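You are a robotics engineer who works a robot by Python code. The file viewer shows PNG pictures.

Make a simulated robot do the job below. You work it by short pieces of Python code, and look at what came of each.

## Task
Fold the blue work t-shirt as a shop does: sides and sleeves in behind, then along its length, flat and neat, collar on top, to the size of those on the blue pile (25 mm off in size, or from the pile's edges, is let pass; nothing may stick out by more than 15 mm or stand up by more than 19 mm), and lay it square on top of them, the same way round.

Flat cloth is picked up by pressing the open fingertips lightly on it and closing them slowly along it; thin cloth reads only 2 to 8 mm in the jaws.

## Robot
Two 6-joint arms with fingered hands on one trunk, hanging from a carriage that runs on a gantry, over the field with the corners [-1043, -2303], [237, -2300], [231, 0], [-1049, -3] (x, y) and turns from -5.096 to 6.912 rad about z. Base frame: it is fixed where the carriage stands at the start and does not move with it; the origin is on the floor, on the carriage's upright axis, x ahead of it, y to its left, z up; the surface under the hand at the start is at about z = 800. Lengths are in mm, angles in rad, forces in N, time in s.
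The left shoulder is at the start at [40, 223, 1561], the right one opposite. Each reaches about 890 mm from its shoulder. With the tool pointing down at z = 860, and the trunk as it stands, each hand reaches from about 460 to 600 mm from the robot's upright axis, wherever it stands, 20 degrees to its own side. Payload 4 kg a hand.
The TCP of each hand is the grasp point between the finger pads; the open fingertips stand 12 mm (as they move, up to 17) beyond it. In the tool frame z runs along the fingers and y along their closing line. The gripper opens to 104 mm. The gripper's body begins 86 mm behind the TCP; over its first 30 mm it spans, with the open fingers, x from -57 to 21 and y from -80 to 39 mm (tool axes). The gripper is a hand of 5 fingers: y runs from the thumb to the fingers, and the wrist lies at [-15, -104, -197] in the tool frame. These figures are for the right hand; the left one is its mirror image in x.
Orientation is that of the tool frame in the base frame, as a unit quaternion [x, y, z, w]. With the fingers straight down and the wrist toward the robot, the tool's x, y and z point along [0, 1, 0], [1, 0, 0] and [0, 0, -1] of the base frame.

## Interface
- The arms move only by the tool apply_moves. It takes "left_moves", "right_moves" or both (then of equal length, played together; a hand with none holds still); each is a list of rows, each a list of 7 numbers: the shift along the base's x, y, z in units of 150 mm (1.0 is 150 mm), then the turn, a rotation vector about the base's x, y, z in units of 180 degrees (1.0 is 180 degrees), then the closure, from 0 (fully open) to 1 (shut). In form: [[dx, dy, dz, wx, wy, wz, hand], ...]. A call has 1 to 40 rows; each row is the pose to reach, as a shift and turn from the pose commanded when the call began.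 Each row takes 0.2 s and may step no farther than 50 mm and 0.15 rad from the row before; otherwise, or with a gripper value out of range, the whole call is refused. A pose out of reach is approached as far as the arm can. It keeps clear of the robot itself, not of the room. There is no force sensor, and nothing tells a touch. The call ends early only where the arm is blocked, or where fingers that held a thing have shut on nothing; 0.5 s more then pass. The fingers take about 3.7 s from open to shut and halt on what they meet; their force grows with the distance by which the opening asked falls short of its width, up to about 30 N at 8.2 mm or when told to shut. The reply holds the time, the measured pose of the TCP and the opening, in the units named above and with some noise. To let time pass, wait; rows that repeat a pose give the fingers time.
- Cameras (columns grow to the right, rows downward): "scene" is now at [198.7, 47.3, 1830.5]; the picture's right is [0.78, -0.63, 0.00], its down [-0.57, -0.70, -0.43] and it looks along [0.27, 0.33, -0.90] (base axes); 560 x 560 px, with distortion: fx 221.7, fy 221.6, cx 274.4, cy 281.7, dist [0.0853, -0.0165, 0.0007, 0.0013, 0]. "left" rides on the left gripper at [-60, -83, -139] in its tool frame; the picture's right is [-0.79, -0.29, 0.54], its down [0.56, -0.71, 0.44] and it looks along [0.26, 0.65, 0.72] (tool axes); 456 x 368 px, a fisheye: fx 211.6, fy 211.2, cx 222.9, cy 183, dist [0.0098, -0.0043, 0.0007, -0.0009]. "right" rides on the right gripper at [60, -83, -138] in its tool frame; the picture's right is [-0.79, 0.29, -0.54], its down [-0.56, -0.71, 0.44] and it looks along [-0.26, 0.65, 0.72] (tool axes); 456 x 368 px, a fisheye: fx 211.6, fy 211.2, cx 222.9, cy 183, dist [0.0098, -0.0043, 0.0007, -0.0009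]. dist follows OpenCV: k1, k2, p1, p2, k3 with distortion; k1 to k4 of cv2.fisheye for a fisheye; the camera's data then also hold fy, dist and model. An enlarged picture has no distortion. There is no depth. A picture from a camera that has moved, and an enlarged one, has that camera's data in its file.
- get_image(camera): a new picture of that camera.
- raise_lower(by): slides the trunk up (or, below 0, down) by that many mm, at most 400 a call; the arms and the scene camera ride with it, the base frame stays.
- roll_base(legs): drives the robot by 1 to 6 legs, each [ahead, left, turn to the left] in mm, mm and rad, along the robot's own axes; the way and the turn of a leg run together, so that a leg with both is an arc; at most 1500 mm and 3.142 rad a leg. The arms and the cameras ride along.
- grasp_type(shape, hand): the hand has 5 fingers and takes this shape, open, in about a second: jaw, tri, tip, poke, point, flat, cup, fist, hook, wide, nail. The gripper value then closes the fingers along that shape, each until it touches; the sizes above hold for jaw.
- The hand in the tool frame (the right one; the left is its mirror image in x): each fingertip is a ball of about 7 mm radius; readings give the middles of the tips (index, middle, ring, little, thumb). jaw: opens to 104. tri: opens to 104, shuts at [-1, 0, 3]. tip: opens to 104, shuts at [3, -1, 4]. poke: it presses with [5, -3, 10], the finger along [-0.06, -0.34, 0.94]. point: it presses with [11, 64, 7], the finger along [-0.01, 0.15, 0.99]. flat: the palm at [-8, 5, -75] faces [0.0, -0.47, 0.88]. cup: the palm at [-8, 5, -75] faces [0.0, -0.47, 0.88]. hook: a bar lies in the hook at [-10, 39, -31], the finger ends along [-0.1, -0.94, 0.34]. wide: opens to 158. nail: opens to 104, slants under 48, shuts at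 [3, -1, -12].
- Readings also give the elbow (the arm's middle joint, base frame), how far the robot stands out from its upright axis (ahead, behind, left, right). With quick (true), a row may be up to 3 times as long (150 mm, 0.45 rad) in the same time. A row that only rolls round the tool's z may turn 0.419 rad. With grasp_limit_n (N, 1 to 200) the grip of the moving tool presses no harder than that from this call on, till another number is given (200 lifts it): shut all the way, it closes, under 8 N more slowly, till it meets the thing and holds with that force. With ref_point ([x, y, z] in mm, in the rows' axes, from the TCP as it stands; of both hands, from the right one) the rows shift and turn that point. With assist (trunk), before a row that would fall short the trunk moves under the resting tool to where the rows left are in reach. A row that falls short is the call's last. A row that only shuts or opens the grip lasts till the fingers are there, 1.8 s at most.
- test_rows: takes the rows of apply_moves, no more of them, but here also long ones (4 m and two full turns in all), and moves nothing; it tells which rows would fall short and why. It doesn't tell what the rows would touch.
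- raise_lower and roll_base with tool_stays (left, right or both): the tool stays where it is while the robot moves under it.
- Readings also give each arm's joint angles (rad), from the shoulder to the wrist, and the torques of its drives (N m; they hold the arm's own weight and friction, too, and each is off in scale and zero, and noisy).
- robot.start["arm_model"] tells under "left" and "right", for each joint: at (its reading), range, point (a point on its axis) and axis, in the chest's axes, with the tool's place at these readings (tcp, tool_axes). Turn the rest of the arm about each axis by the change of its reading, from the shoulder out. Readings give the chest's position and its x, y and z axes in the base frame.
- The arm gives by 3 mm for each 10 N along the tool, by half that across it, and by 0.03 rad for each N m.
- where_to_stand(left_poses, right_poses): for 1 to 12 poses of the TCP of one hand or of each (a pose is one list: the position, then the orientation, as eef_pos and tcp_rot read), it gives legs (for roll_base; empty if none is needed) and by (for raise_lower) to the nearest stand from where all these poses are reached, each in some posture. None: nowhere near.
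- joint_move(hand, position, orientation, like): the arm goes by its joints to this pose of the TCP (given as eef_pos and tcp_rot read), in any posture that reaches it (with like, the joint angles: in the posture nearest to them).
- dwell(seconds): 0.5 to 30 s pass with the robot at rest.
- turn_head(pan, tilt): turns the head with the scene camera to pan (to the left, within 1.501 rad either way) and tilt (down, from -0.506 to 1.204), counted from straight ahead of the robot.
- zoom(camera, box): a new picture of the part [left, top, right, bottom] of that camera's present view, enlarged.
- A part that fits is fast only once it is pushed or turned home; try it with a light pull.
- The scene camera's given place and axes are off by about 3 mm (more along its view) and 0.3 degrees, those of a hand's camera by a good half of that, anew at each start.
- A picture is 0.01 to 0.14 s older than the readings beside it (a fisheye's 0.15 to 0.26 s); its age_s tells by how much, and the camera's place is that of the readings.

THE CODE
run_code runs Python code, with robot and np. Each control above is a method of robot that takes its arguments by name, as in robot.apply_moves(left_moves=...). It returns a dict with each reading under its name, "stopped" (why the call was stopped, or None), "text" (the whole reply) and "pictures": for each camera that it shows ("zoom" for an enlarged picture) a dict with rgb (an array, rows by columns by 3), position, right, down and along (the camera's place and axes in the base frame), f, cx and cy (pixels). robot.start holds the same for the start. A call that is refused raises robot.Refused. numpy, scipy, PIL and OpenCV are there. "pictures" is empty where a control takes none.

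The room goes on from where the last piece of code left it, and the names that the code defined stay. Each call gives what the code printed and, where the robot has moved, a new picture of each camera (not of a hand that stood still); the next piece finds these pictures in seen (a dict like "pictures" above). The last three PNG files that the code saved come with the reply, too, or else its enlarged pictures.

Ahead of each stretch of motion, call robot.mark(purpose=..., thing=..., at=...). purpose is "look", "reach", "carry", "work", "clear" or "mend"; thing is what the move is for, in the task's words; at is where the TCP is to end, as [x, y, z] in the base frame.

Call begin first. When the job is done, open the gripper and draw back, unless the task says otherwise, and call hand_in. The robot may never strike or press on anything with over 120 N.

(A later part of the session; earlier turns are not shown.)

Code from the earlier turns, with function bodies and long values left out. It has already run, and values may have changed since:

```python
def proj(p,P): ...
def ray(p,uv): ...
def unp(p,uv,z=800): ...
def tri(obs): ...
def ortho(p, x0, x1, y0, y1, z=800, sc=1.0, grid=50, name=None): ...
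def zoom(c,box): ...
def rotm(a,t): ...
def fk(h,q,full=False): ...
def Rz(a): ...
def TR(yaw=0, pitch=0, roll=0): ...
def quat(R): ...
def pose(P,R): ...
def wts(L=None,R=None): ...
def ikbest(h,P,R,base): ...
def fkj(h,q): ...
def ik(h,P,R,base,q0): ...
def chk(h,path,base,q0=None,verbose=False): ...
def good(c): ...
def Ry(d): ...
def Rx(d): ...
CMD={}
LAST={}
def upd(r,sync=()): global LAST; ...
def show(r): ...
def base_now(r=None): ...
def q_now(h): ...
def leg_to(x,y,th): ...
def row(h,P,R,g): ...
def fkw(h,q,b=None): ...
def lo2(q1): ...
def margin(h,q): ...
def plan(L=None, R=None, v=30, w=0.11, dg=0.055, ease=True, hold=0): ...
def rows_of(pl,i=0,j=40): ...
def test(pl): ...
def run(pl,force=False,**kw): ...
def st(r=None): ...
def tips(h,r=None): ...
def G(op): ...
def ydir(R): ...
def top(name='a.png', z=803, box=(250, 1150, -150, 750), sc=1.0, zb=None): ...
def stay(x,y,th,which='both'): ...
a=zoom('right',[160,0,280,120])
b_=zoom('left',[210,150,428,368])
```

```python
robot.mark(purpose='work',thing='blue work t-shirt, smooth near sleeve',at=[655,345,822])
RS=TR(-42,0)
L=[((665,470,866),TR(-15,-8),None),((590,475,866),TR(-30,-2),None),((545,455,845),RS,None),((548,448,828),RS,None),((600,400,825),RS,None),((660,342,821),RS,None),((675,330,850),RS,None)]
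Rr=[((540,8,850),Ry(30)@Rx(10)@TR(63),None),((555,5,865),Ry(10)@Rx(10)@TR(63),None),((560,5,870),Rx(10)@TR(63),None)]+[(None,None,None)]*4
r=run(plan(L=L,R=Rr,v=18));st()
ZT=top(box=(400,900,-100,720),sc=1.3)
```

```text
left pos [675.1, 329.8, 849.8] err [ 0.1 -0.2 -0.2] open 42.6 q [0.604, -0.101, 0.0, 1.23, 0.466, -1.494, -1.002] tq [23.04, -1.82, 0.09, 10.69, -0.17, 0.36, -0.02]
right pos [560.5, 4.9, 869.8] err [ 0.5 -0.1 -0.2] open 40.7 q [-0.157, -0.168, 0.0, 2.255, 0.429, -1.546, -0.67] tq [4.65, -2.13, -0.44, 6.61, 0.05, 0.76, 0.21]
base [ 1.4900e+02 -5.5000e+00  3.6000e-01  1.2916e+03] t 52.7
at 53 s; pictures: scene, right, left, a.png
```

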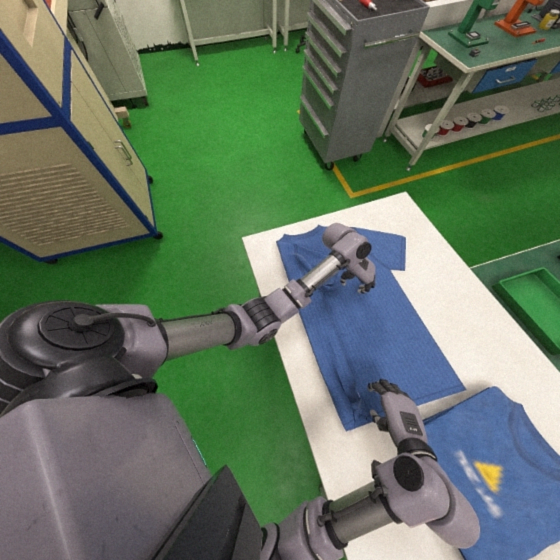

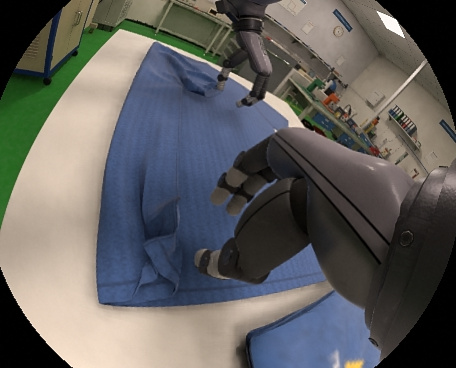

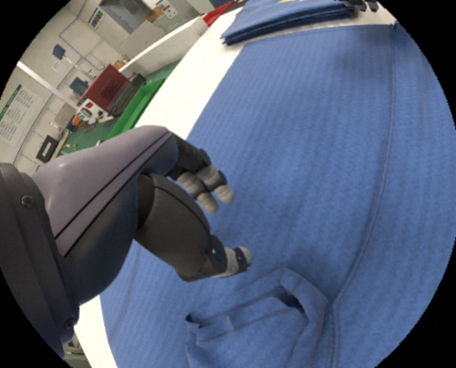

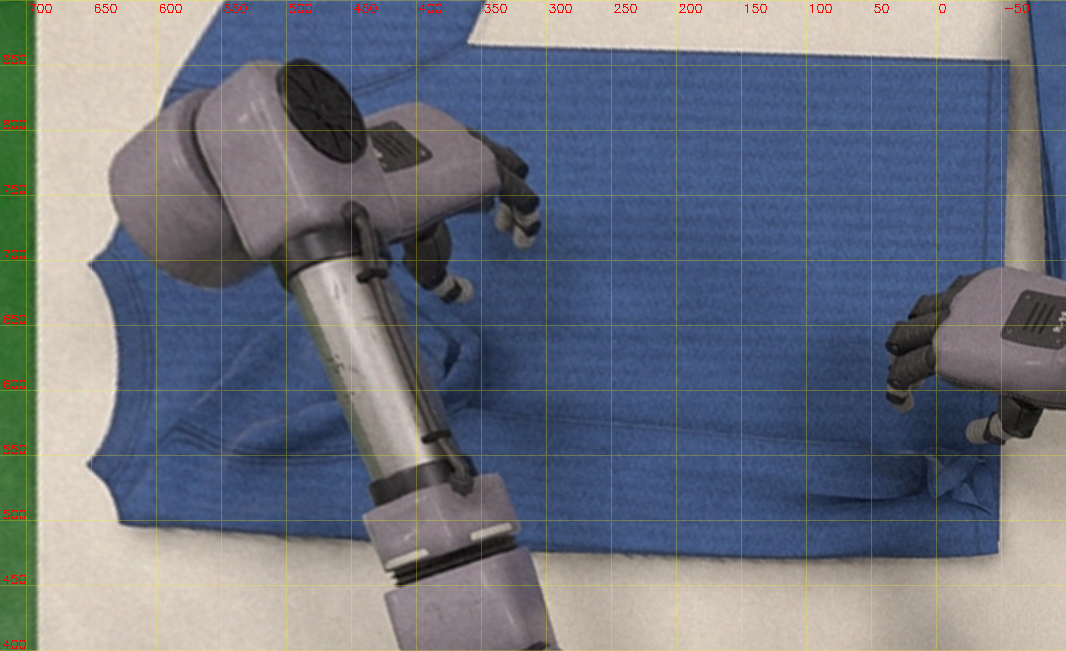

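```python
a=zoom('right',[130,20,250,140]);a2=zoom('right',[95,185,225,315]);b_=zoom('left',[170,188,350,368]);zs=zoom('scene',[330,375,390,435])
```

```text
at 53 s; pictures: 134_zoom.png, 135_zoom.png, 136_zoom.png
```

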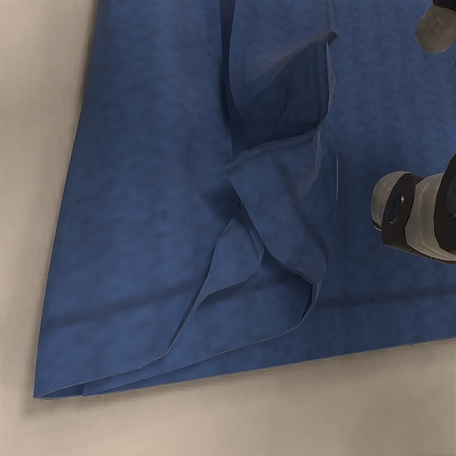

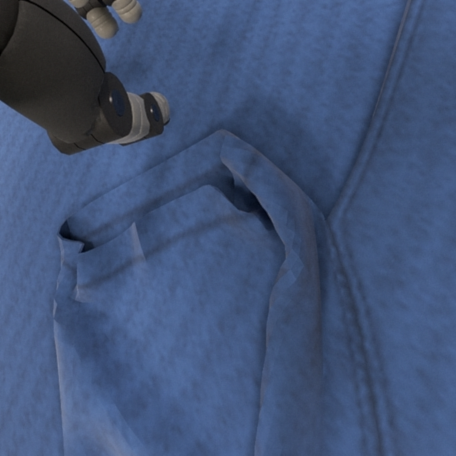

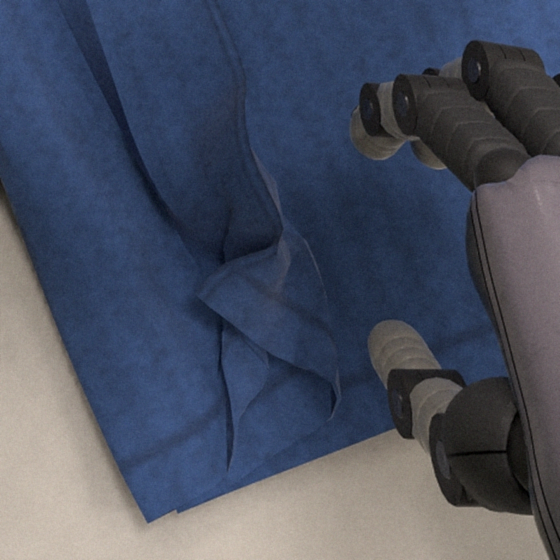

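```python
print('corner',tri([(a2,(228,176)),(zs,(198,295))]))
print('edge',tri([(a2,(333,37)),(zs,(245,92))]))
print('edge2',tri([(a2,(323,125)),(zs,(283,232))]))
print('hem',tri([(a2,(326,265)),(zs,(333,372))]))
print('hem2',tri([(a2,(166,355)),(zs,(229,470))]))
print('fold',tri([(a2,(34,397)),(zs,(147,522))]))
print('up',tri([(a2,(265,250)),(zs,(268,353))]))
a=zoom('right',[140,30,240,130]);zs2=zoom('scene',[285,235,365,315])
```

```text
corner (array([512.48787364,   3.4153135 , 817.4469086 ]), [array([ 1. , -0.2]), array([-1.1,  0.6])])
edge (array([546.46575211,  51.63855956, 833.35231425]), [array([3.5, 0.3]), array([-4.5,  0.9])])
edge2 (array([538.57904916,  13.40022732, 836.53462606]), [array([3.7, 0.2]), array([-4.3,  0.8])])
hem (array([540.35501601, -26.89012206, 824.19840048]), [array([-0.2, -0.1]), array([0.1, 0.3])])
hem2 (array([500.83689559, -42.42972854, 811.59711745]), [array([ 5.6, -2.5]), array([-3.8,  3. ])])
fold (array([472.40921503, -46.76906461, 811.24596468]), [array([ 3.6, -2.7]), array([-1.5,  2.5])])
up (array([526.59296359, -18.23045448, 811.7442373 ]), [array([ 3.1, -0.3]), array([-3.1,  1.1])])
at 53 s; pictures: 137_zoom.png, 138_zoom.png
```

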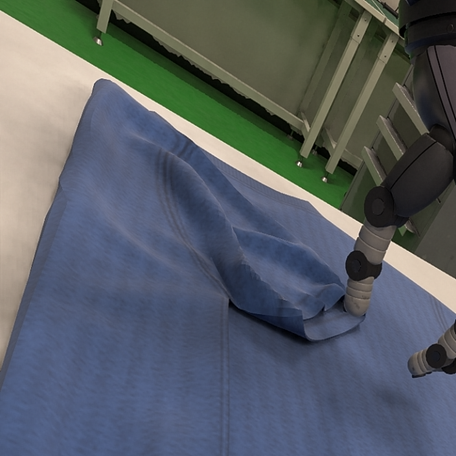

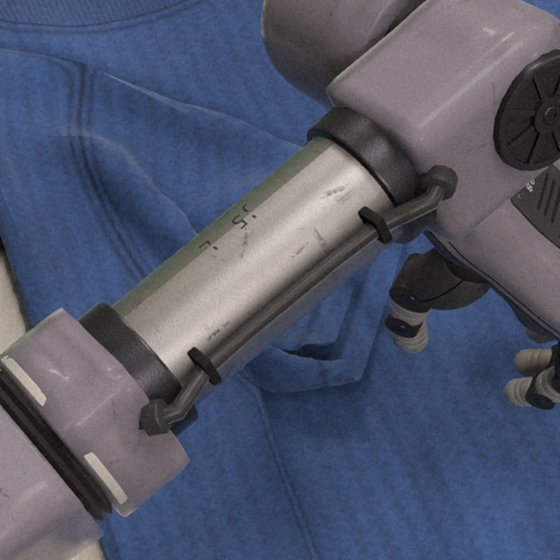

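```python
ortho(b_,520,760,280,520,z=815,sc=3,name='a.png',grid=20)
print(tri([(b_,(223,131)),(a,(306,341)),(zs2,(350,383))]))
print(tri([(b_,(328,215)),(a,(229,301))]))
print(tri([(b_,(287,262)),(a,(243,266))]))
print(tri([(b_,(62,232)),(a,(363,316))]))
```

```text
(array([631.64460764, 345.84251141, 810.74798076]), [array([-2.7,  1.5]), array([-2.9, -1.6]), array([3.2, 2.9])])
(array([581.37727312, 357.35400263, 808.33084523]), [array([-0.6, -0.5]), array([-0.4, -0.2])])
(array([587.85911853, 378.26456701, 823.69696661]), [array([3.6, 3.4]), array([1.9, 1.1])])
(array([703.00124596, 438.16725599, 807.00314721]), [array([0.6, 0.5]), array([ 0.5, -0. ])])
at 53 s; pictures: a.png
```

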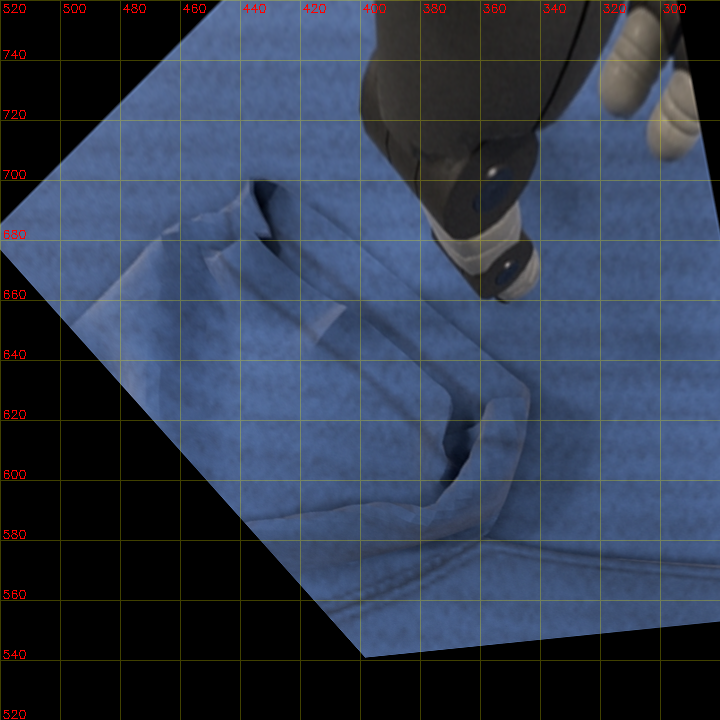

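```python
robot.mark(purpose='work',thing='blue work t-shirt, smooth near sleeve and hem corner',at=[718,468,821])
RS=TR(12,0);RT=Rx(12)@TR(66)
tb=RT@np.array(LAST['right_fingertips'][4])
def T(p): return np.array(p,float)-tb
L=[((590,385,862),TR(-15),None),((530,418,845),RS,None),((530,418,822),RS,None),((620,442,820.5),RS,None),((716,468,820),RS,None),((722,470,860),RS,None)]
Rr=[(T((510,0,862)),RT,None),(T((494,20,842)),RT,None),(T((496,18,818)),RT,None),(T((537,-19,816.5)),RT,None),(T((578,-54,816)),RT,None),(T((590,-50,865)),RT,None)]
b=base_now();print(chk('left',[x[:2] for x in L],b,q_now('left')),chk('right',[x[:2] for x in Rr],b,q_now('right')))
pl=plan(L=L,R=Rr,v=18);print(test(pl))
r=run(pl);st()
ZT=top(box=(400,900,-100,720),sc=1.3)
```

```text
[0.1, 0.2, 951, 0.95, 0.88] [3.2, -0.21, 949, 1.32, 2.1]
["right hand would fall short: row 3, 4, 5, 6, 7, 8, 9, 10, 11, 12, 13, 14, 15 (row 3: the arm would meet the robot's body; short by 7.0 mm and 0.017 rad; another posture of the arm reaches the last pose; with assist the robot looks for a place from which the rows are in reach)"]
NOT RUN ["right hand would fall short: row 3, 4, 5, 6, 7, 8, 9, 10, 11, 12, 13, 14, 15 (row 3: the arm would meet the robot's body; short by 7.0 mm and 0.017 rad; another posture of the arm reaches the last pose; with assist the robot looks for a place from which the rows are in reach)"]
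Traceback (most recent call last):
  File "code41", line 10, in <module>
    r=run(pl);st()
  File "code19", line 37, in run
    print('NOT RUN',t);raise RuntimeError('short')
                       ^^^^^^^^^^^^^^^^^^^^^^^^^^^
RuntimeError: short
at 53 s; pictures: scene
```

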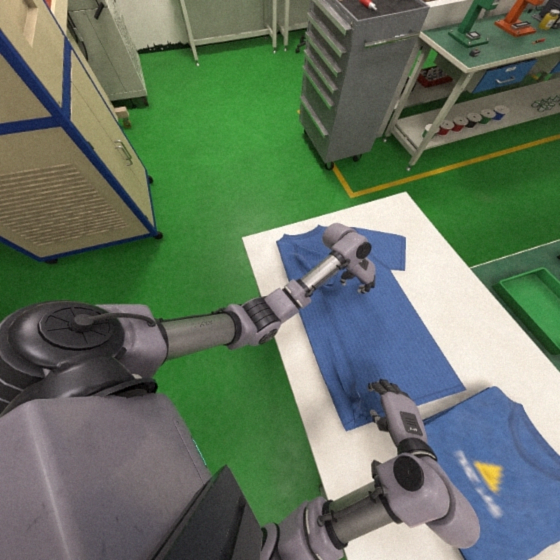

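```python
RT=Ry(8)@Rx(26)@TR(66);RT2=Ry(8)@Rx(14)@TR(66)
th0=np.array(LAST['right_fingertips'][4])
def T(p,R): return (np.array(p,float)-R@th0,R,None)
Rr=[T((520,-5,862),Ry(6)@Rx(22)@TR(66)),T((494,20,842),RT),T((496,18,818),RT),T((537,-19,816.5),Ry(8)@Rx(20)@TR(66)),T((578,-54,816),RT2),T((590,-50,865),RT2)]
print(chk('right',[x[:2] for x in Rr],b,q_now('right')))
pl=plan(L=L,R=Rr,v=18);print(test(pl))
r=run(pl);st()
ZT=top(box=(400,900,-100,720),sc=1.3)
```

```text
[0.1, 0.08, 949, 1.3, 2.04]
['every row is in reach']
left pos [722.2, 470.1, 860.1] err [0.2 0.1 0.1] open 42.6 q [0.728, -0.023, 0.0, 0.967, 0.075, -1.058, -0.157] tq [24.48, -0.43, 0.21, 11.53, -0.98, 0.74, -0.01]
right pos [603.0, -25.4, 873.1] err [0.2 0.2 0.2] open 41.6 q [-0.051, 0.204, 0.0, 2.128, 0.845, -1.471, -0.44] tq [6.75, 2.72, 0.19, 6.31, 0.03, 0.88, 0.32]
base [ 1.4890e+02 -5.4000e+00  3.6000e-01  1.2916e+03] t 58.6
at 59 s; pictures: scene, right, left, a.png
```

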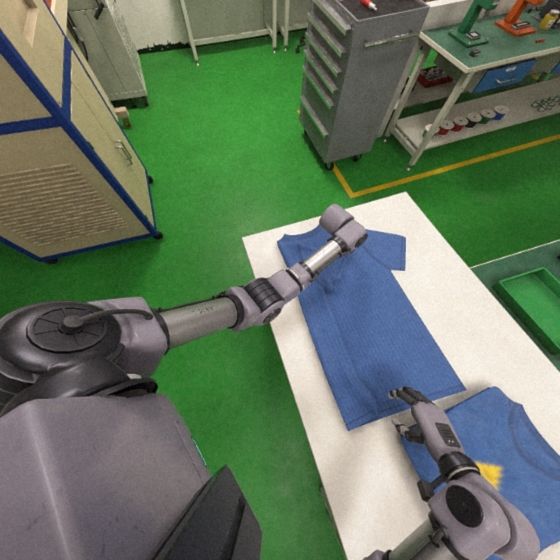

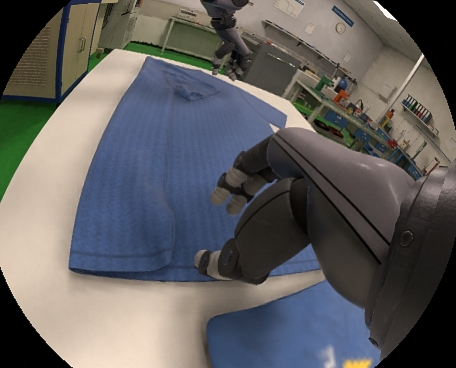

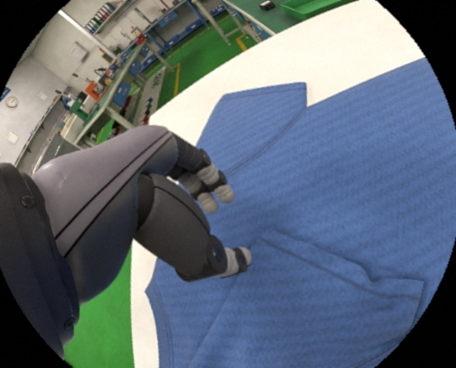

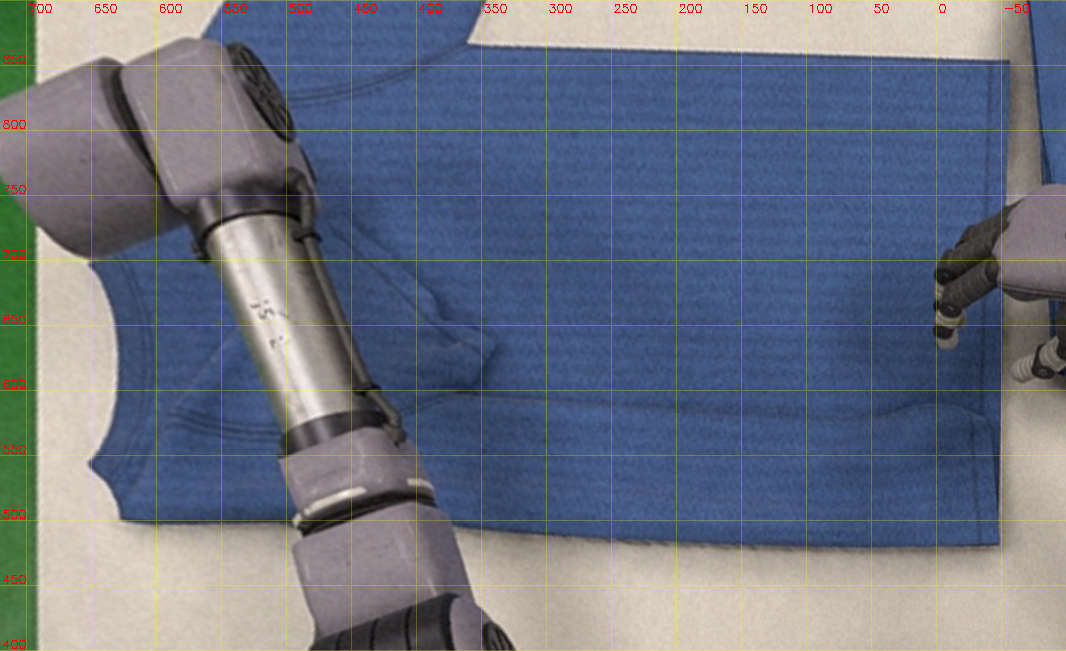

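```python
Lb=[((953,464,850),TR(18)),((953,464,811),TR(18)),((940,462,811),TR(18)),((920,462,915),TR(18,5)),((865,463,975),TR(15,10)),((773,465,1000),TR(12,18)),((680,468,975),TR(10,25)),((610,470,915),TR(10,28)),((580,471,838),TR(10,28))]
Rb=[((838,-13,850),TR(105)),((838,-13,811),TR(105)),((832,10,811),TR(105)),((822,10,850),Ry(-5)@Rx(10)@TR(105)),((760,12,880),Ry(-15)@Rx(20)@TR(105)),((715,13,860),Ry(-25)@Rx(22)@TR(105)),((698,14,836),Ry(-32)@Rx(22)@TR(105))]
for th in (-0.05,0,0.05,0.1):
    for cz in (1140,1170,1200,1230):
        bb=(228,-3,th,cz);print(bb,chk('left',Lb,bb,q_now('left')),chk('right',Rb,bb,q_now('right')),chk('right',Rb[:3],bb,q_now('right')))
bb=(228,-3,0.0,1170);chk('left',Lb,bb,q_now('left'),True),chk('right',Rb,bb,q_now('right'),True)
```

```text
(228, -3, -0.05, 1140) [94.2, 0.02, 936, 1.05, 0.84] [25.9, -0.2, 849, 1.77, 0.71] [0.1, 0.03, 1006, 1.77, 0.71]
(228, -3, -0.05, 1170) [87.8, 0.13, 954, 0.91, 0.76] [20.5, -0.21, 871, 1.68, 0.6] [0.2, 0.04, 1037, 1.68, 0.6]
(228, -3, -0.05, 1200) [77.1, 0.0, 971, 0.96, 0.66] [16.3, -0.21, 897, 1.55, 0.37] [0.2, 0.05, 1067, 1.55, 0.37]
(228, -3, -0.05, 1230) [71.5, 0.0, 990, 0.83, 0.5] [132.4, -0.05, 1078, 1.44, 0.25] [12.2, -0.05, 1078, 1.44, 0.25]
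(228, -3, 0, 1140) [82.4, 0.05, 935, 1.05, 0.73] [13.6, -0.21, 843, 1.82, 0.85] [0.1, 0.07, 985, 1.82, 0.85]
(228, -3, 0, 1170) [75.6, 0.15, 953, 0.8, 0.64] [10.2, -0.21, 868, 1.75, 0.77] [0.1, 0.08, 1012, 1.75, 0.77]
(228, -3, 0, 1200) [66.3, 0.03, 970, 0.88, 0.5] [6.2, -0.21, 894, 1.66, 0.65] [0.3, 0.09, 1043, 1.66, 0.65]
(228, -3, 0, 1230) [61.4, -0.05, 988, 0.7, 0.25] [1.5, -0.21, 921, 1.53, 0.44] [0.1, 0.1, 1074, 1.53, 0.44]
(228, -3, 0.05, 1140) [69.5, 0.07, 922, 0.81, 0.58] [3.6, -0.21, 840, 1.87, 0.97] [0.0, 0.04, 968, 1.87, 0.97]
(228, -3, 0.05, 1170) [62.9, 0.12, 940, 0.88, 0.46] [0.3, -0.21, 865, 1.8, 0.9] [0.0, 0.1, 993, 1.8, 0.9]
(228, -3, 0.05, 1200) [51.9, -0.05, 958, 0.75, 0.25] [0.1, -0.19, 889, 1.72, 0.8] [0.1, 0.13, 1022, 1.72, 0.8]
(228, -3, 0.05, 1230) [42.0, -0.05, 976, 0.68, 0.25] [0.1, -0.16, 913, 1.63, 0.68] [0.1, 0.14, 1052, 1.63, 0.68]
(228, -3, 0.1, 1140) [57.7, 0.05, 908, 0.78, 0.35] [0.2, -0.16, 831, 1.91, 1.07] [0.2, 0.01, 952, 1.91, 1.07]
(228, -3, 0.1, 1170) [49.1, -0.05, 924, 0.7, 0.25] [0.2, -0.14, 855, 1.84, 1.01] [0.2, 0.06, 977, 1.84, 1.01]
(228, -3, 0.1, 1200) [38.7, -0.05, 942, 0.68, 0.25] [0.2, -0.12, 879, 1.77, 0.93] [0.2, 0.13, 1004, 1.77, 0.93]
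(228, -3, 0.1, 1230) [29.8, -0.05, 961, 0.46, 0.25] [0.1, -0.1, 905, 1.68, 0.82] [0.1, 0.17, 1034, 1.68, 0.82]
left [953 464 850] [ 0.99  0.28  0.75  0.09 -1.11  0.11] 0.0 elb [ 562.  316. 1015.] wr [ 849.  446. 1047.]
left [953 464 811] [ 0.99  0.27  0.64  0.08 -1.    0.11] 0.1 elb [ 561.  313. 1013.] wr [ 849.  446. 1008.]
left [940 462 811] [ 0.9   0.28  0.79  0.1  -1.07  0.13] 0.0 elb [546. 316. 989.] wr [ 836.  444. 1008.]
left [920 462 915] [ 0.84  0.33  1.21  0.13 -1.34  0.17] 0.0 elb [529. 333. 975.] wr [ 800.  439. 1102.]
left [865 463 975] [ 0.7   0.46  1.62  0.27 -1.51  0.21] 0.0 elb [489. 373. 953.] wr [ 729.  442. 1151.]
left [ 773  465 1000] [ 0.27  0.92  2.1   0.55 -1.33  0.6 ] 0.0 elb [352. 494. 977.] wr [ 613.  446. 1155.]
left [680 468 975] [-0.3   1.35  2.35  0.24 -1.06  1.22] 63.7 elb [ 274.  521. 1001.] wr [ 544.  388. 1106.]
left [610 470 915] [-0.72  1.23  2.37 -0.42 -1.09  1.58] 75.6 elb [183. 501. 988.] wr [ 462.  357. 1009.]
left [580 471 838] [-0.95  1.18  2.09 -0.99 -0.8   2.13] 64.2 elb [ 252.  563. 1128.] wr [411. 391. 922.]
right [838 -13 850] [ 1.   -0.29  0.87  0.51 -1.86 -1.43] 0.1 elb [ 562. -128. 1017.] wr [ 879. -110. 1047.]
right [838 -13 811] [ 0.99 -0.28  0.77  0.5  -1.77 -1.49] 0.1 elb [ 561. -131. 1013.] wr [ 879. -110. 1008.]
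right [832  10 811] [ 0.98 -0.32  0.78  0.48 -1.75 -1.47] 0.0 elb [ 556. -117. 1013.] wr [ 873.  -87. 1008.]
right [822  10 850] [ 0.84 -0.29  1.15  0.63 -1.86 -1.44] 0.0 elb [ 533. -126.  972.] wr [ 848. -120. 1030.]
right [760  12 880] [ 0.56 -0.33  1.69  0.74 -1.97 -1.44] 0.0 elb [ 468. -115.  911.] wr [ 761. -147. 1038.]
right [715  13 860] [ 0.35 -0.4   1.93  0.67 -1.97 -1.64] 2.5 elb [405. -92. 883.] wr [ 693. -154. 1009.]
right [698  14 836] [ 0.23 -0.4   1.99  0.67 -1.9  -1.8 ] 10.2 elb [369. -92. 868.] wr [ 663. -161.  976.]
at 59 s; pictures: none, as the robot has not moved
```

```python
Lb=[((953,464,850),TR(18)),((953,464,811),TR(18)),((940,462,811),TR(18)),((920,462,915),TR(18,5)),((865,463,975),TR(15,10)),((773,465,1000),TR(12,15)),((680,468,975),TR(10,20)),((610,470,915),TR(10,22)),((580,471,838),TR(10,22))]
Rb=[((838,-13,850),TR(105)),((838,-13,811),TR(105)),((832,10,811),TR(105)),((822,10,850),Ry(-5)@Rx(10)@TR(103)),((797,11,872),Ry(-10)@Rx(15)@TR(100)),((760,12,880),Ry(-15)@Rx(20)@TR(95)),((728,13,870),Ry(-22)@Rx(22)@TR(90)),((708,13,855),Ry(-27)@Rx(22)@TR(90)),((698,14,836),Ry(-32)@Rx(22)@TR(90))]
for cz in (1190,1210,1230):
    for th in (0.0,0.04,0.08):
        bb=(229,-3,th,cz);print(bb,chk('left',Lb[:6],bb,q_now('left')),chk('right',Rb[:6],bb,q_now('right')))
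for cz in (1200,1230):
  for bx in (100,140,180):
    for th in (0.1,0.2,0.3):
        bb=(bx,-3,th,cz);print(bb,chk('left',Lb[5:],bb,q_now('left')),chk('right',Rb[5:],bb,q_now('right')))
```

```text
(229, -3, 0.0, 1190) [0.1, 0.27, 964, 0.93, 0.57] [0.2, -0.08, 916, 1.7, 0.71]
(229, -3, 0.04, 1190) [0.2, 0.09, 958, 0.84, 0.39] [0.1, -0.04, 908, 1.74, 0.82]
(229, -3, 0.08, 1190) [4.1, -0.05, 944, 0.76, 0.25] [0.1, 0.01, 900, 1.78, 0.92]
(229, -3, 0.0, 1210) [0.1, 0.15, 975, 0.84, 0.45] [0.2, -0.08, 931, 1.63, 0.62]
(229, -3, 0.04, 1210) [2.4, -0.05, 970, 0.73, 0.25] [0.1, -0.04, 923, 1.69, 0.75]
(229, -3, 0.08, 1210) [8.7, -0.05, 956, 0.71, 0.25] [0.1, 0.01, 916, 1.73, 0.86]
(229, -3, 0.0, 1230) [1.5, -0.05, 988, 0.7, 0.25] [0.2, -0.08, 947, 1.54, 0.47]
(229, -3, 0.04, 1230) [7.6, -0.05, 983, 0.68, 0.25] [0.2, -0.04, 939, 1.62, 0.66]
(229, -3, 0.08, 1230) [13.9, -0.05, 969, 0.67, 0.25] [0.1, 0.01, 932, 1.67, 0.78]
(100, -3, 0.1, 1200) [0.3, 0.49, 915, 0.82, 1.38] [0.1, 0.08, 900, 1.45, 1.16]
(100, -3, 0.2, 1200) [0.1, 0.51, 885, 0.93, 1.25] [0.2, 0.19, 886, 1.4, 1.32]
(100, -3, 0.3, 1200) [0.1, 0.38, 876, 1.0, 1.09] [0.2, 0.33, 878, 1.31, 1.46]
(140, -3, 0.1, 1200) [0.3, 0.37, 936, 0.73, 1.58] [0.1, 0.01, 885, 1.51, 1.41]
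(140, -3, 0.2, 1200) [0.2, 0.43, 895, 0.88, 1.46] [0.1, 0.15, 872, 1.44, 1.54]
(140, -3, 0.3, 1200) [0.1, 0.4, 873, 0.99, 1.33] [0.2, 0.3, 866, 1.33, 1.66]
(180, -3, 0.1, 1200) [9.4, 0.35, 956, 0.59, 1.76] [0.3, -0.04, 876, 1.56, 1.61]
(180, -3, 0.2, 1200) [0.2, 0.32, 917, 0.8, 1.65] [0.1, 0.1, 863, 1.47, 1.73]
(180, -3, 0.3, 1200) [0.1, 0.38, 881, 0.95, 1.53] [0.1, 0.27, 858, 1.35, 1.83]
(100, -3, 0.1, 1230) [0.2, 0.54, 935, 0.75, 1.37] [0.3, 0.08, 926, 1.4, 1.09]
(100, -3, 0.2, 1230) [0.1, 0.5, 910, 0.85, 1.23] [0.2, 0.19, 913, 1.35, 1.26]
(100, -3, 0.3, 1230) [0.1, 0.37, 902, 0.91, 1.08] [0.2, 0.32, 906, 1.26, 1.4]
(140, -3, 0.1, 1230) [0.2, 0.43, 956, 0.68, 1.57] [0.1, 0.02, 912, 1.45, 1.35]
(140, -3, 0.2, 1230) [0.2, 0.48, 918, 0.81, 1.45] [0.2, 0.15, 900, 1.38, 1.49]
(140, -3, 0.3, 1230) [0.1, 0.39, 900, 0.91, 1.32] [0.2, 0.3, 894, 1.28, 1.61]
(180, -3, 0.1, 1230) [0.2, 0.36, 974, 0.57, 1.75] [0.1, -0.02, 903, 1.5, 1.56]
(180, -3, 0.2, 1230) [0.2, 0.37, 938, 0.74, 1.64] [0.1, 0.11, 891, 1.41, 1.68]
(180, -3, 0.3, 1230) [0.2, 0.38, 906, 0.87, 1.52] [0.1, 0.26, 887, 1.3, 1.78]
at 59 s; pictures: none, as the robot has not moved
```

```python
robot.mark(purpose='reach',thing='blue work t-shirt, far sleeve tip and far hem corner',at=[953,464,835])
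r=robot.roll_base(legs=[leg_to(229,-4,0.03)]);upd(r,('left','right'));st()
pl=plan(L=[((900,440,945),TR(15),G(46))],R=[((790,-25,945),TR(98,2),G(56))]);print(test(pl))
r=run(pl)
r=robot.raise_lower(by=-100);upd(r,('left','right'));st()
pl=plan(L=[((953,464,835),TR(18),None)],R=[((838,-10,845),TR(105,2),None)],v=25);print(test(pl))
r=run(pl);st()
```

```text
left pos [923.1, 261.7, 860.1] err [0. 0. 0.] open 42.6 q [0.728, -0.023, 0.0, 0.967, 0.077, -1.058, -0.157] tq [24.55, -0.12, 0.18, 11.8, -1.09, 0.76, -0.01]
right pos [650.8, -169.3, 872.9] err [0. 0. 0.] open 41.6 q [-0.051, 0.204, 0.0, 2.126, 0.845, -1.47, -0.44] tq [6.55, 3.16, 0.15, 6.83, -0.01, 0.82, 0.19]
base [ 2.2730e+02 -4.2000e+00  3.3000e-02  1.2916e+03] t 60.4
['every row is in reach']
left pos [900.9, 439.9, 846.8] err [0. 0. 0.] open 45.8 q [0.754, 0.255, 0.0, 1.124, 0.12, -1.246, 0.117] tq [23.37, 3.59, 0.24, 11.18, -1.27, 0.84, -0.03]
right pos [790.7, -24.8, 846.2] err [0. 0. 0.] open 54.5 q [0.709, -0.271, 0.0, 1.335, 0.517, -1.958, -1.278] tq [14.16, -4.92, 0.33, 6.29, 0.08, 0.36, 0.22]
base [ 2.2800e+02 -4.0000e+00  3.2000e-02  1.1923e+03] t 64.7
['every row is in reach']
left pos [952.2, 463.9, 832.3] err [-0.8 -0.1 -2.7] open 45.8 q [1.061, 0.234, 0.0, 0.503, 0.054, -0.937, 0.098] tq [26.59, 2.44, 0.22, 12.83, -1.38, 0.77, -0.02]
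right pos [837.1, -10.5, 843.8] err [-0.9 -0.5 -1.2] open 54.5 q [0.956, -0.243, 0.0, 0.866, 0.565, -1.819, -1.452] tq [17.14, -4.29, -0.15, 6.58, -0.01, -0.01, 0.21]
base [ 2.2740e+02 -4.2000e+00  3.2000e-02  1.1923e+03] t 65.9
at 66 s; pictures: scene, right, left
```

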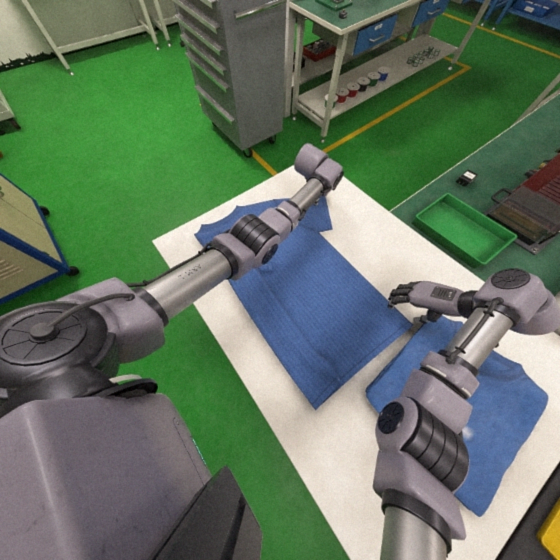

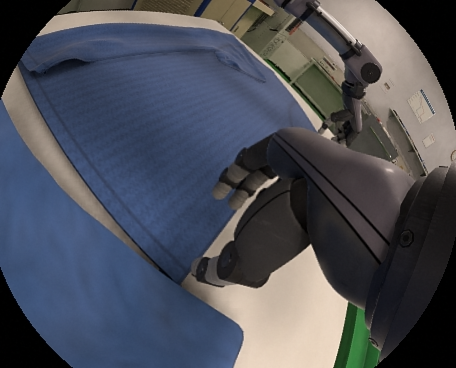

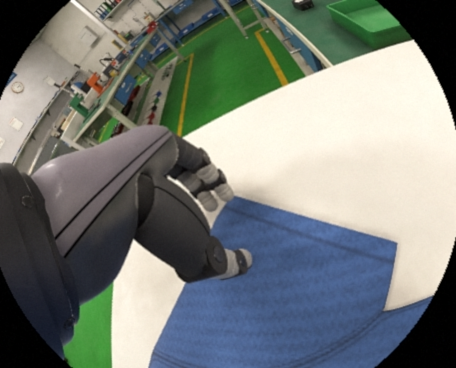

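```python
rr=robot.get_image(camera='right');print([k for k in rr])
upd(LAST,('left','right'))
for h in CMD: CMD[h]['P'][2]+=0.2
a=zoom('right',[140,170,280,310]);b_=zoom('left',[170,150,310,290])
print(unp(seen['left'],(235,196),803).round(1),unp(seen['left'],(397,243),803).round(1),unp(seen['right'],(180,284),803).round(1))
print(tips('left').round(),tips('right').round())
ortho(seen['right'],760,940,-120,60,z=833,sc=4,name='a.png',grid=20)
```

```text
['stopped', 'text', 'taken', 'pictures']
[994.4 470.3 803. ] [910.8 338.9 803. ] [851.1 -55.1 803. ]
[[982. 465. 828.]
 [977. 483. 829.]
 [972. 500. 832.]
 [966. 520. 844.]
 [923. 454. 829.]] [[819.  20. 842.]
 [838.  26. 841.]
 [856.  31. 845.]
 [877.  36. 858.]
 [846. -44. 840.]]
at 66 s; pictures: a.png
```

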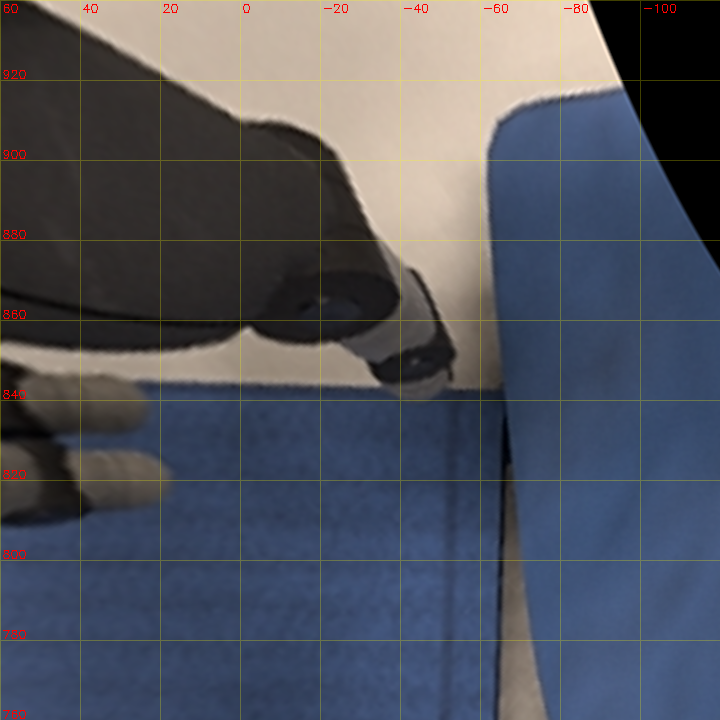

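```python
robot.mark(purpose='reach',thing='blue work t-shirt, far sleeve tip and far hem corner',at=[949,460,811])
RL=TR(15,0.3);RR=TR(105,2.5)
PL=np.array([949,460,811.3]);PR=np.array([845,-46,811])+35*ydir(RR)
r=run(plan(L=[(PL+[0,0,6],RL,None),(PL,RL,None)],R=[(PR+[0,0,6],RR,None),(PR,RR,None)],v=7));st()
print(tips('left').round(1).tolist(),tips('right').round(1).tolist())
robot.mark(purpose='work',thing='blue work t-shirt, pinch far sleeve tip and hem corner',at=[932,455,811])
r=run(plan(L=[(PL-9*ydir(RL),None,G(24)),(PL-18*ydir(RL),None,1.0)],R=[(PR+12*ydir(RR),None,G(28)),(PR+23*ydir(RR),TR(105,1.5),1.0)],dg=0.036,ease=False,hold=3));st()
print(r['left_fingertips'],r['right_fingertips'])
a=zoom('right',[140,150,300,310]);b_=zoom('left',[160,140,320,300])
```

```text
left pos [950.1, 460.7, 813.2] err [1.1 0.7 1.9] open 46.0 q [1.03, 0.237, 0.0, 0.504, 0.103, -0.894, 0.031] tq [25.64, 2.18, 0.13, 10.44, -1.16, 0.55, 0.0]
right pos [837.4, -11.3, 813.9] err [1.5 0.9 2.9] open 54.7 q [0.948, -0.237, 0.0, 0.787, 0.553, -1.744, -1.506] tq [14.11, -3.85, 0.41, 4.69, -0.46, 0.04, 0.06]
base [ 2.2810e+02 -4.0000e+00  3.2000e-02  1.1925e+03] t 67.5
[[980.3, 460.7, 809.3], [976.0, 478.3, 810.0], [971.6, 496.0, 813.6], [966.7, 516.1, 825.5], [920.0, 452.5, 809.5]] [[819.5, 19.5, 811.8], [838.1, 25.3, 810.6], [856.2, 30.4, 814.9], [877.1, 35.0, 827.7], [846.4, -45.0, 810.2]]
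left pos [931.5, 455.7, 812.6] err [-0.1  0.4  1.3] open 3.9 q [0.887, 0.246, 0.0, 0.773, 0.119, -1.021, 0.065] tq [24.11, 3.72, 0.21, 10.62, -1.11, 0.44, -0.04]
right pos [831.4, 9.9, 812.6] err [ 1.4 -0.1  1.6] open 8.5 q [0.934, -0.281, 0.0, 0.801, 0.511, -1.73, -1.487] tq [14.54, -4.77, -0.09, 5.86, -0.06, 0.06, 0.19]
base [ 2.2800e+02 -4.2000e+00  3.2000e-02  1.1923e+03] t 72.1
[[-5.7, 7.5, 3.4], [10.1, 8.2, 1.2], [26.1, 4.3, 0.9], [44.0, 6.1, -11.8], [0.8, 6.0, -2.4]] [[6.9, 13.6, 4.2], [-10.3, 11.0, 2.6], [-25.5, 8.1, -0.5], [-45.3, 9.9, -12.0], [1.0, 2.0, -2.3]]
at 72 s; pictures: scene, right, left, 164_zoom.png, 165_zoom.png
```

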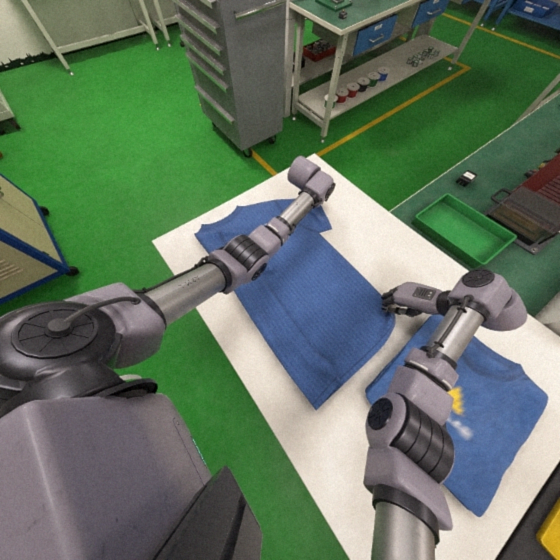

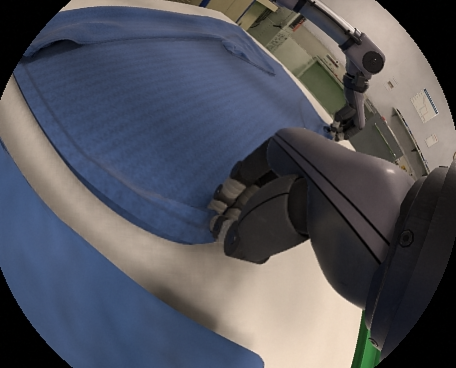

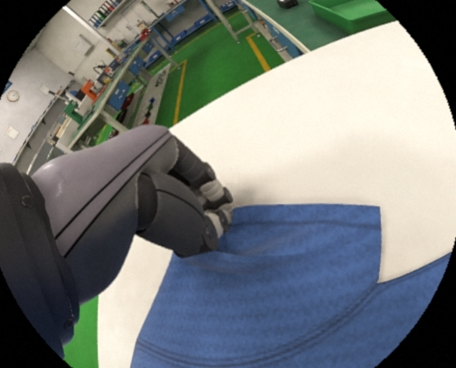

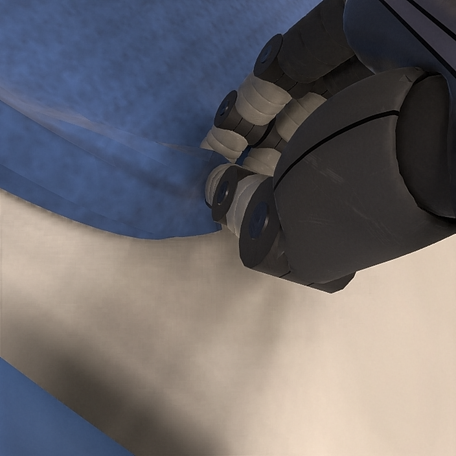

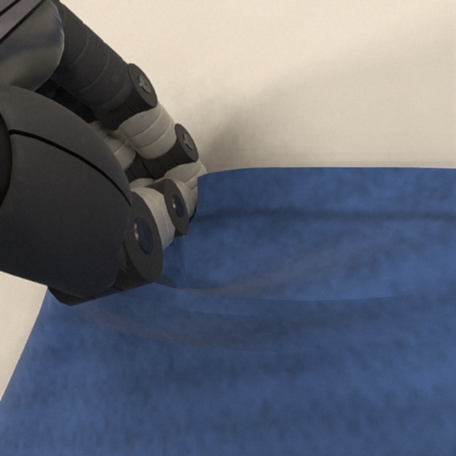

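```python
robot.mark(purpose='work',thing='blue work t-shirt, fold far side and sleeve in',at=[930,456,850])
r=run(plan(L=[((934,456,850),TR(15,2),None)],R=[((828,10,838),Ry(-3)@Rx(6)@TR(104),None)],v=10));st()
a=zoom('right',[140,150,300,310]);b_=zoom('left',[160,140,320,300])
```

```text
STOPPED stopped in row 5 (left hand): the held thing left the tool; the commanded pose is now the measured one
clock: 73.5
left_eef_pos: [933.3, 456.0, 850.3]
left_tcp_rot: [0.611, 0.791, 0.013, 0.011]
left_opening: 0.0
left_shape: jaw
left_fingertips: [[-5.9, 8.9, 4.6], [10.0, 4.7, 3.9], [25.5, 2.8, 1.0], [44.6, 4.3, -11.5], [0.0, 0.9, 1.0]]
left_joint angles: [0.883, 0.258, 0.0, 0.89, 0.127, -1.11, 0.065]
left_joint torques: [26.0, 2.9, 0.0, 11.25, -1.22, 0.8, -0.03]
left_elbow: [534.0, 317.0, 1004.0]
right_eef_pos: [828.1, 10.3, 838.1]
right_tcp_rot: [-0.124, 0.991, 0.047, 0.032]
right_opening: 7.4
right_shape: jaw
right_fingertips: [[6.9, 13.6, 4.2], [-10.5, 11.4, 3.3], [-26.4, 7.9, -1.1], [-44.6, 8.0, -11.5], [1.0, 2.0, -2.3]]
right_joint angles: [0.85, -0.274, 0.0, 1.035, 0.569, -1.799, -1.449]
right_joint torques: [16.39, -5.7, 0.28, 6.07, 0.22, 0.12, 0.11]
right_elbow: [540.0, -124.0, 996.0]
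left joints allow a turn about the tool's z of: [0.698, -1.047]
right joints allow a turn about the tool's z of: [0.349, -0.349]
trunk travel left (down, up): [-365.0, 435.0]
robot x, y, heading: [230.0, -2.0, 0.034]
stands out: [760.0, 90.0, 500.0, 290.0]
chest position: [227.6, -4.1, 1192.3]
chest axes: [[0.9995, 0.0322, -0.0001], [-0.0322, 0.9995, 0.0], [0.0001, 0.0, 1.0]]
head pan, tilt: [0.888, 1.126]
stopped in row 5 (left hand): the held thing left the tool; the commanded pose is now the measured one
Traceback (most recent call last):
  File "code48", line 3, in <module>
    r=run(plan(L=[((934,456,850),TR(15,2),None)],R=[((828,10,838),Ry(-3)@Rx(6)@TR(104),None)],v=10));st()
  File "code19", line 44, in run
    print('STOPPED',r['stopped']);print(r['text']);upd(r,tuple(pl));raise RuntimeError('stopped')
                                                                    ^^^^^^^^^^^^^^^^^^^^^^^^^^^^^
RuntimeError: stopped
at 74 s; pictures: scene, right, left
```

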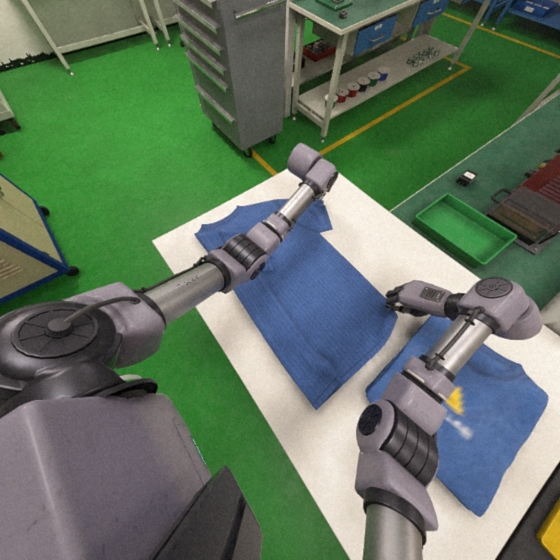

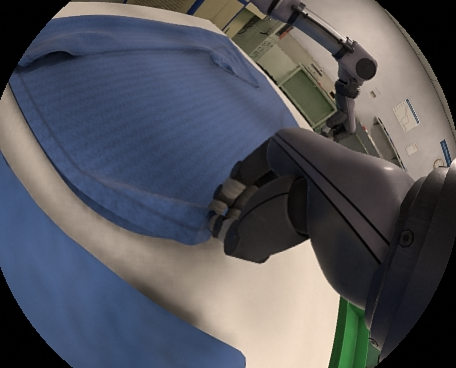

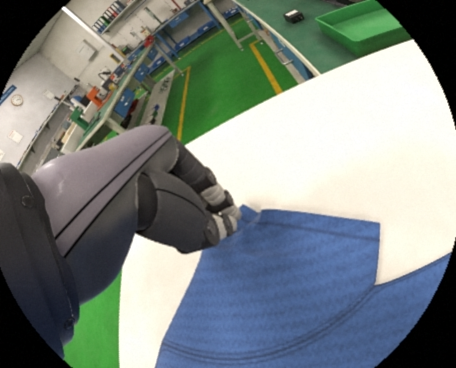

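```python
CMD['left']['g']=1.0;CMD['right']['g']=1.0
b_=zoom('left',[170,150,400,368])
ortho(b_,820,1020,300,560,z=804,sc=3,name='a.png',grid=20)
```

```text
at 74 s; pictures: a.png
```

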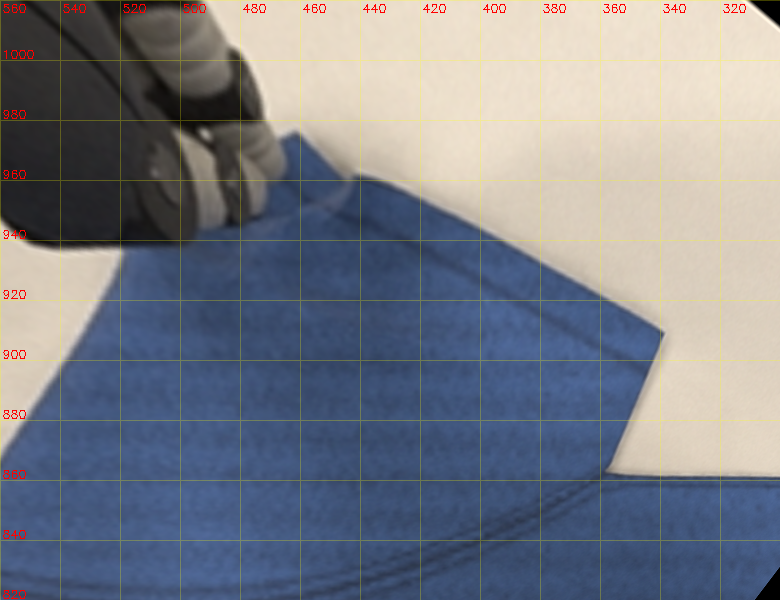

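```python
robot.mark(purpose='mend',thing='blue work t-shirt, far sleeve tip',at=[932,457,811])
RL=TR(8,1.3)
PL=np.array([967,461,810.7])-36*ydir(RL)
r=run(plan(L=[(PL+[0,0,22],RL,G(58))],ease=False,hold=1))
r=run(plan(L=[(PL+[0,0,6],RL,None),(PL,RL,None)],v=7));print(tips('left').round(1).tolist())
r=run(plan(L=[(PL-11*ydir(RL),None,G(32))],dg=0.036,ease=False));st();print(tips('left').round(1).tolist())
b_=zoom('left',[160,140,320,300])
```

```text
[[970.1, 452.1, 810.5], [967.7, 470.6, 810.5], [964.4, 489.7, 814.7], [962.3, 511.0, 826.9], [896.8, 450.5, 810.0]]
left pos [921.9, 454.6, 812.8] err [1.4 0.1 2.1] open 30.6 q [0.833, 0.278, 0.0, 0.876, 0.236, -1.058, -0.077] tq [23.31, 3.63, 0.12, 10.32, -0.85, 0.78, -0.05]
right pos [828.3, 10.5, 838.0] err [ 0.2  0.2 -0.1] open 7.4 q [0.85, -0.274, 0.0, 1.033, 0.571, -1.799, -1.449] tq [16.16, -4.92, 0.03, 6.65, 0.15, 0.15, 0.22]
base [ 2.2760e+02 -4.0000e+00  3.2000e-02  1.1923e+03] t 80.4
[[944.6, 450.7, 810.3], [942.5, 467.8, 810.4], [936.0, 485.2, 813.2], [936.3, 505.6, 825.7], [903.1, 451.8, 810.8]]
at 80 s; pictures: scene, left, 177_zoom.png
```

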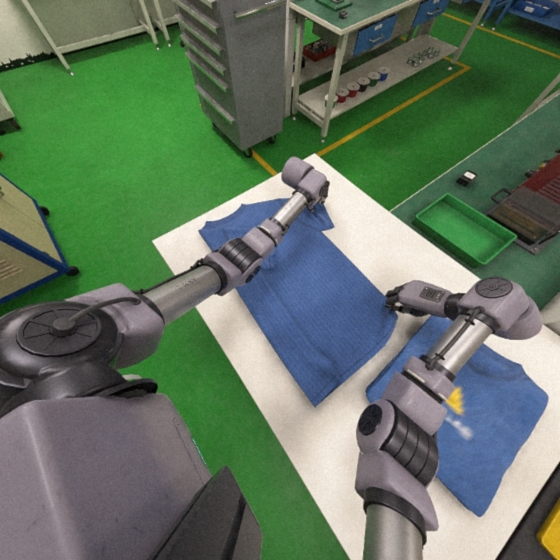

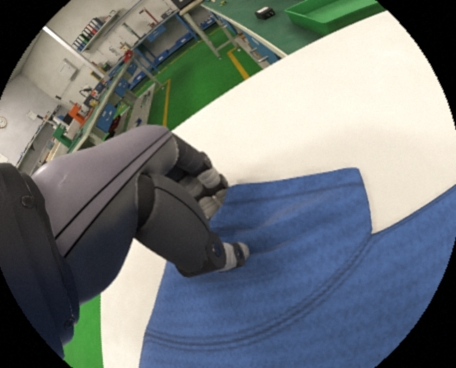

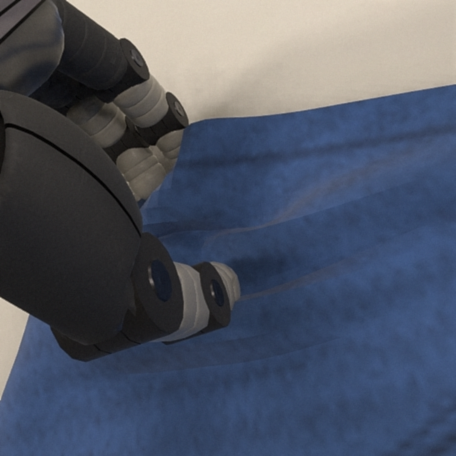

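```python
r=run(plan(L=[(PL-24*ydir(RL),TR(8,2),1.0)],dg=0.036,ease=False,hold=3));st();print(r['left_fingertips'])
robot.mark(purpose='work',thing='blue work t-shirt, fold far side and sleeve in',at=[912,455,860])
r=run(plan(L=[((912,455,860),TR(10,3),None)],v=10));st();print(r['left_fingertips'])
b_=zoom('left',[160,140,360,340])
ZT=top(box=(400,1000,-100,720),sc=1.3)
```

```text
left pos [909.5, 452.4, 812.7] err [ 1.9 -0.2  2. ] open 5.3 q [0.759, 0.288, 0.0, 1.0, 0.244, -1.096, -0.051] tq [21.96, 4.19, 0.12, 9.98, -1.08, 0.3, -0.05]
right pos [828.7, 10.5, 838.3] err [0.6 0.2 0.2] open 7.4 q [0.85, -0.274, 0.0, 1.033, 0.571, -1.799, -1.449] tq [15.86, -5.33, 0.06, 6.55, 0.19, 0.13, 0.22]
base [ 2.2800e+02 -4.0000e+00  3.2000e-02  1.1923e+03] t 83.4
[[-6.9, 12.1, 4.0], [9.6, 11.1, 4.0], [26.1, 6.2, -0.4], [44.4, 7.0, -12.0], [-1.2, -0.5, -1.4]]
left pos [913.0, 454.8, 861.0] err [ 1.  -0.2  1. ] open 3.0 q [0.794, 0.297, 0.0, 1.084, 0.218, -1.203, -0.003] tq [24.84, 4.59, -0.08, 11.13, -1.17, 0.82, -0.04]
right pos [828.4, 10.3, 838.2] err [0.3 0.  0.1] open 7.4 q [0.85, -0.274, 0.0, 1.033, 0.571, -1.799, -1.449] tq [15.82, -5.75, -0.74, 5.64, 0.2, 0.11, 0.2]
base [ 2.2770e+02 -4.2000e+00  3.2000e-02  1.1923e+03] t 85.0
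[[-6.9, 12.1, 4.0], [10.2, 10.0, 4.2], [25.9, 4.4, 0.0], [43.5, 5.2, -12.3], [-1.2, -0.5, -1.4]]
at 85 s; pictures: scene, left, a.png
```

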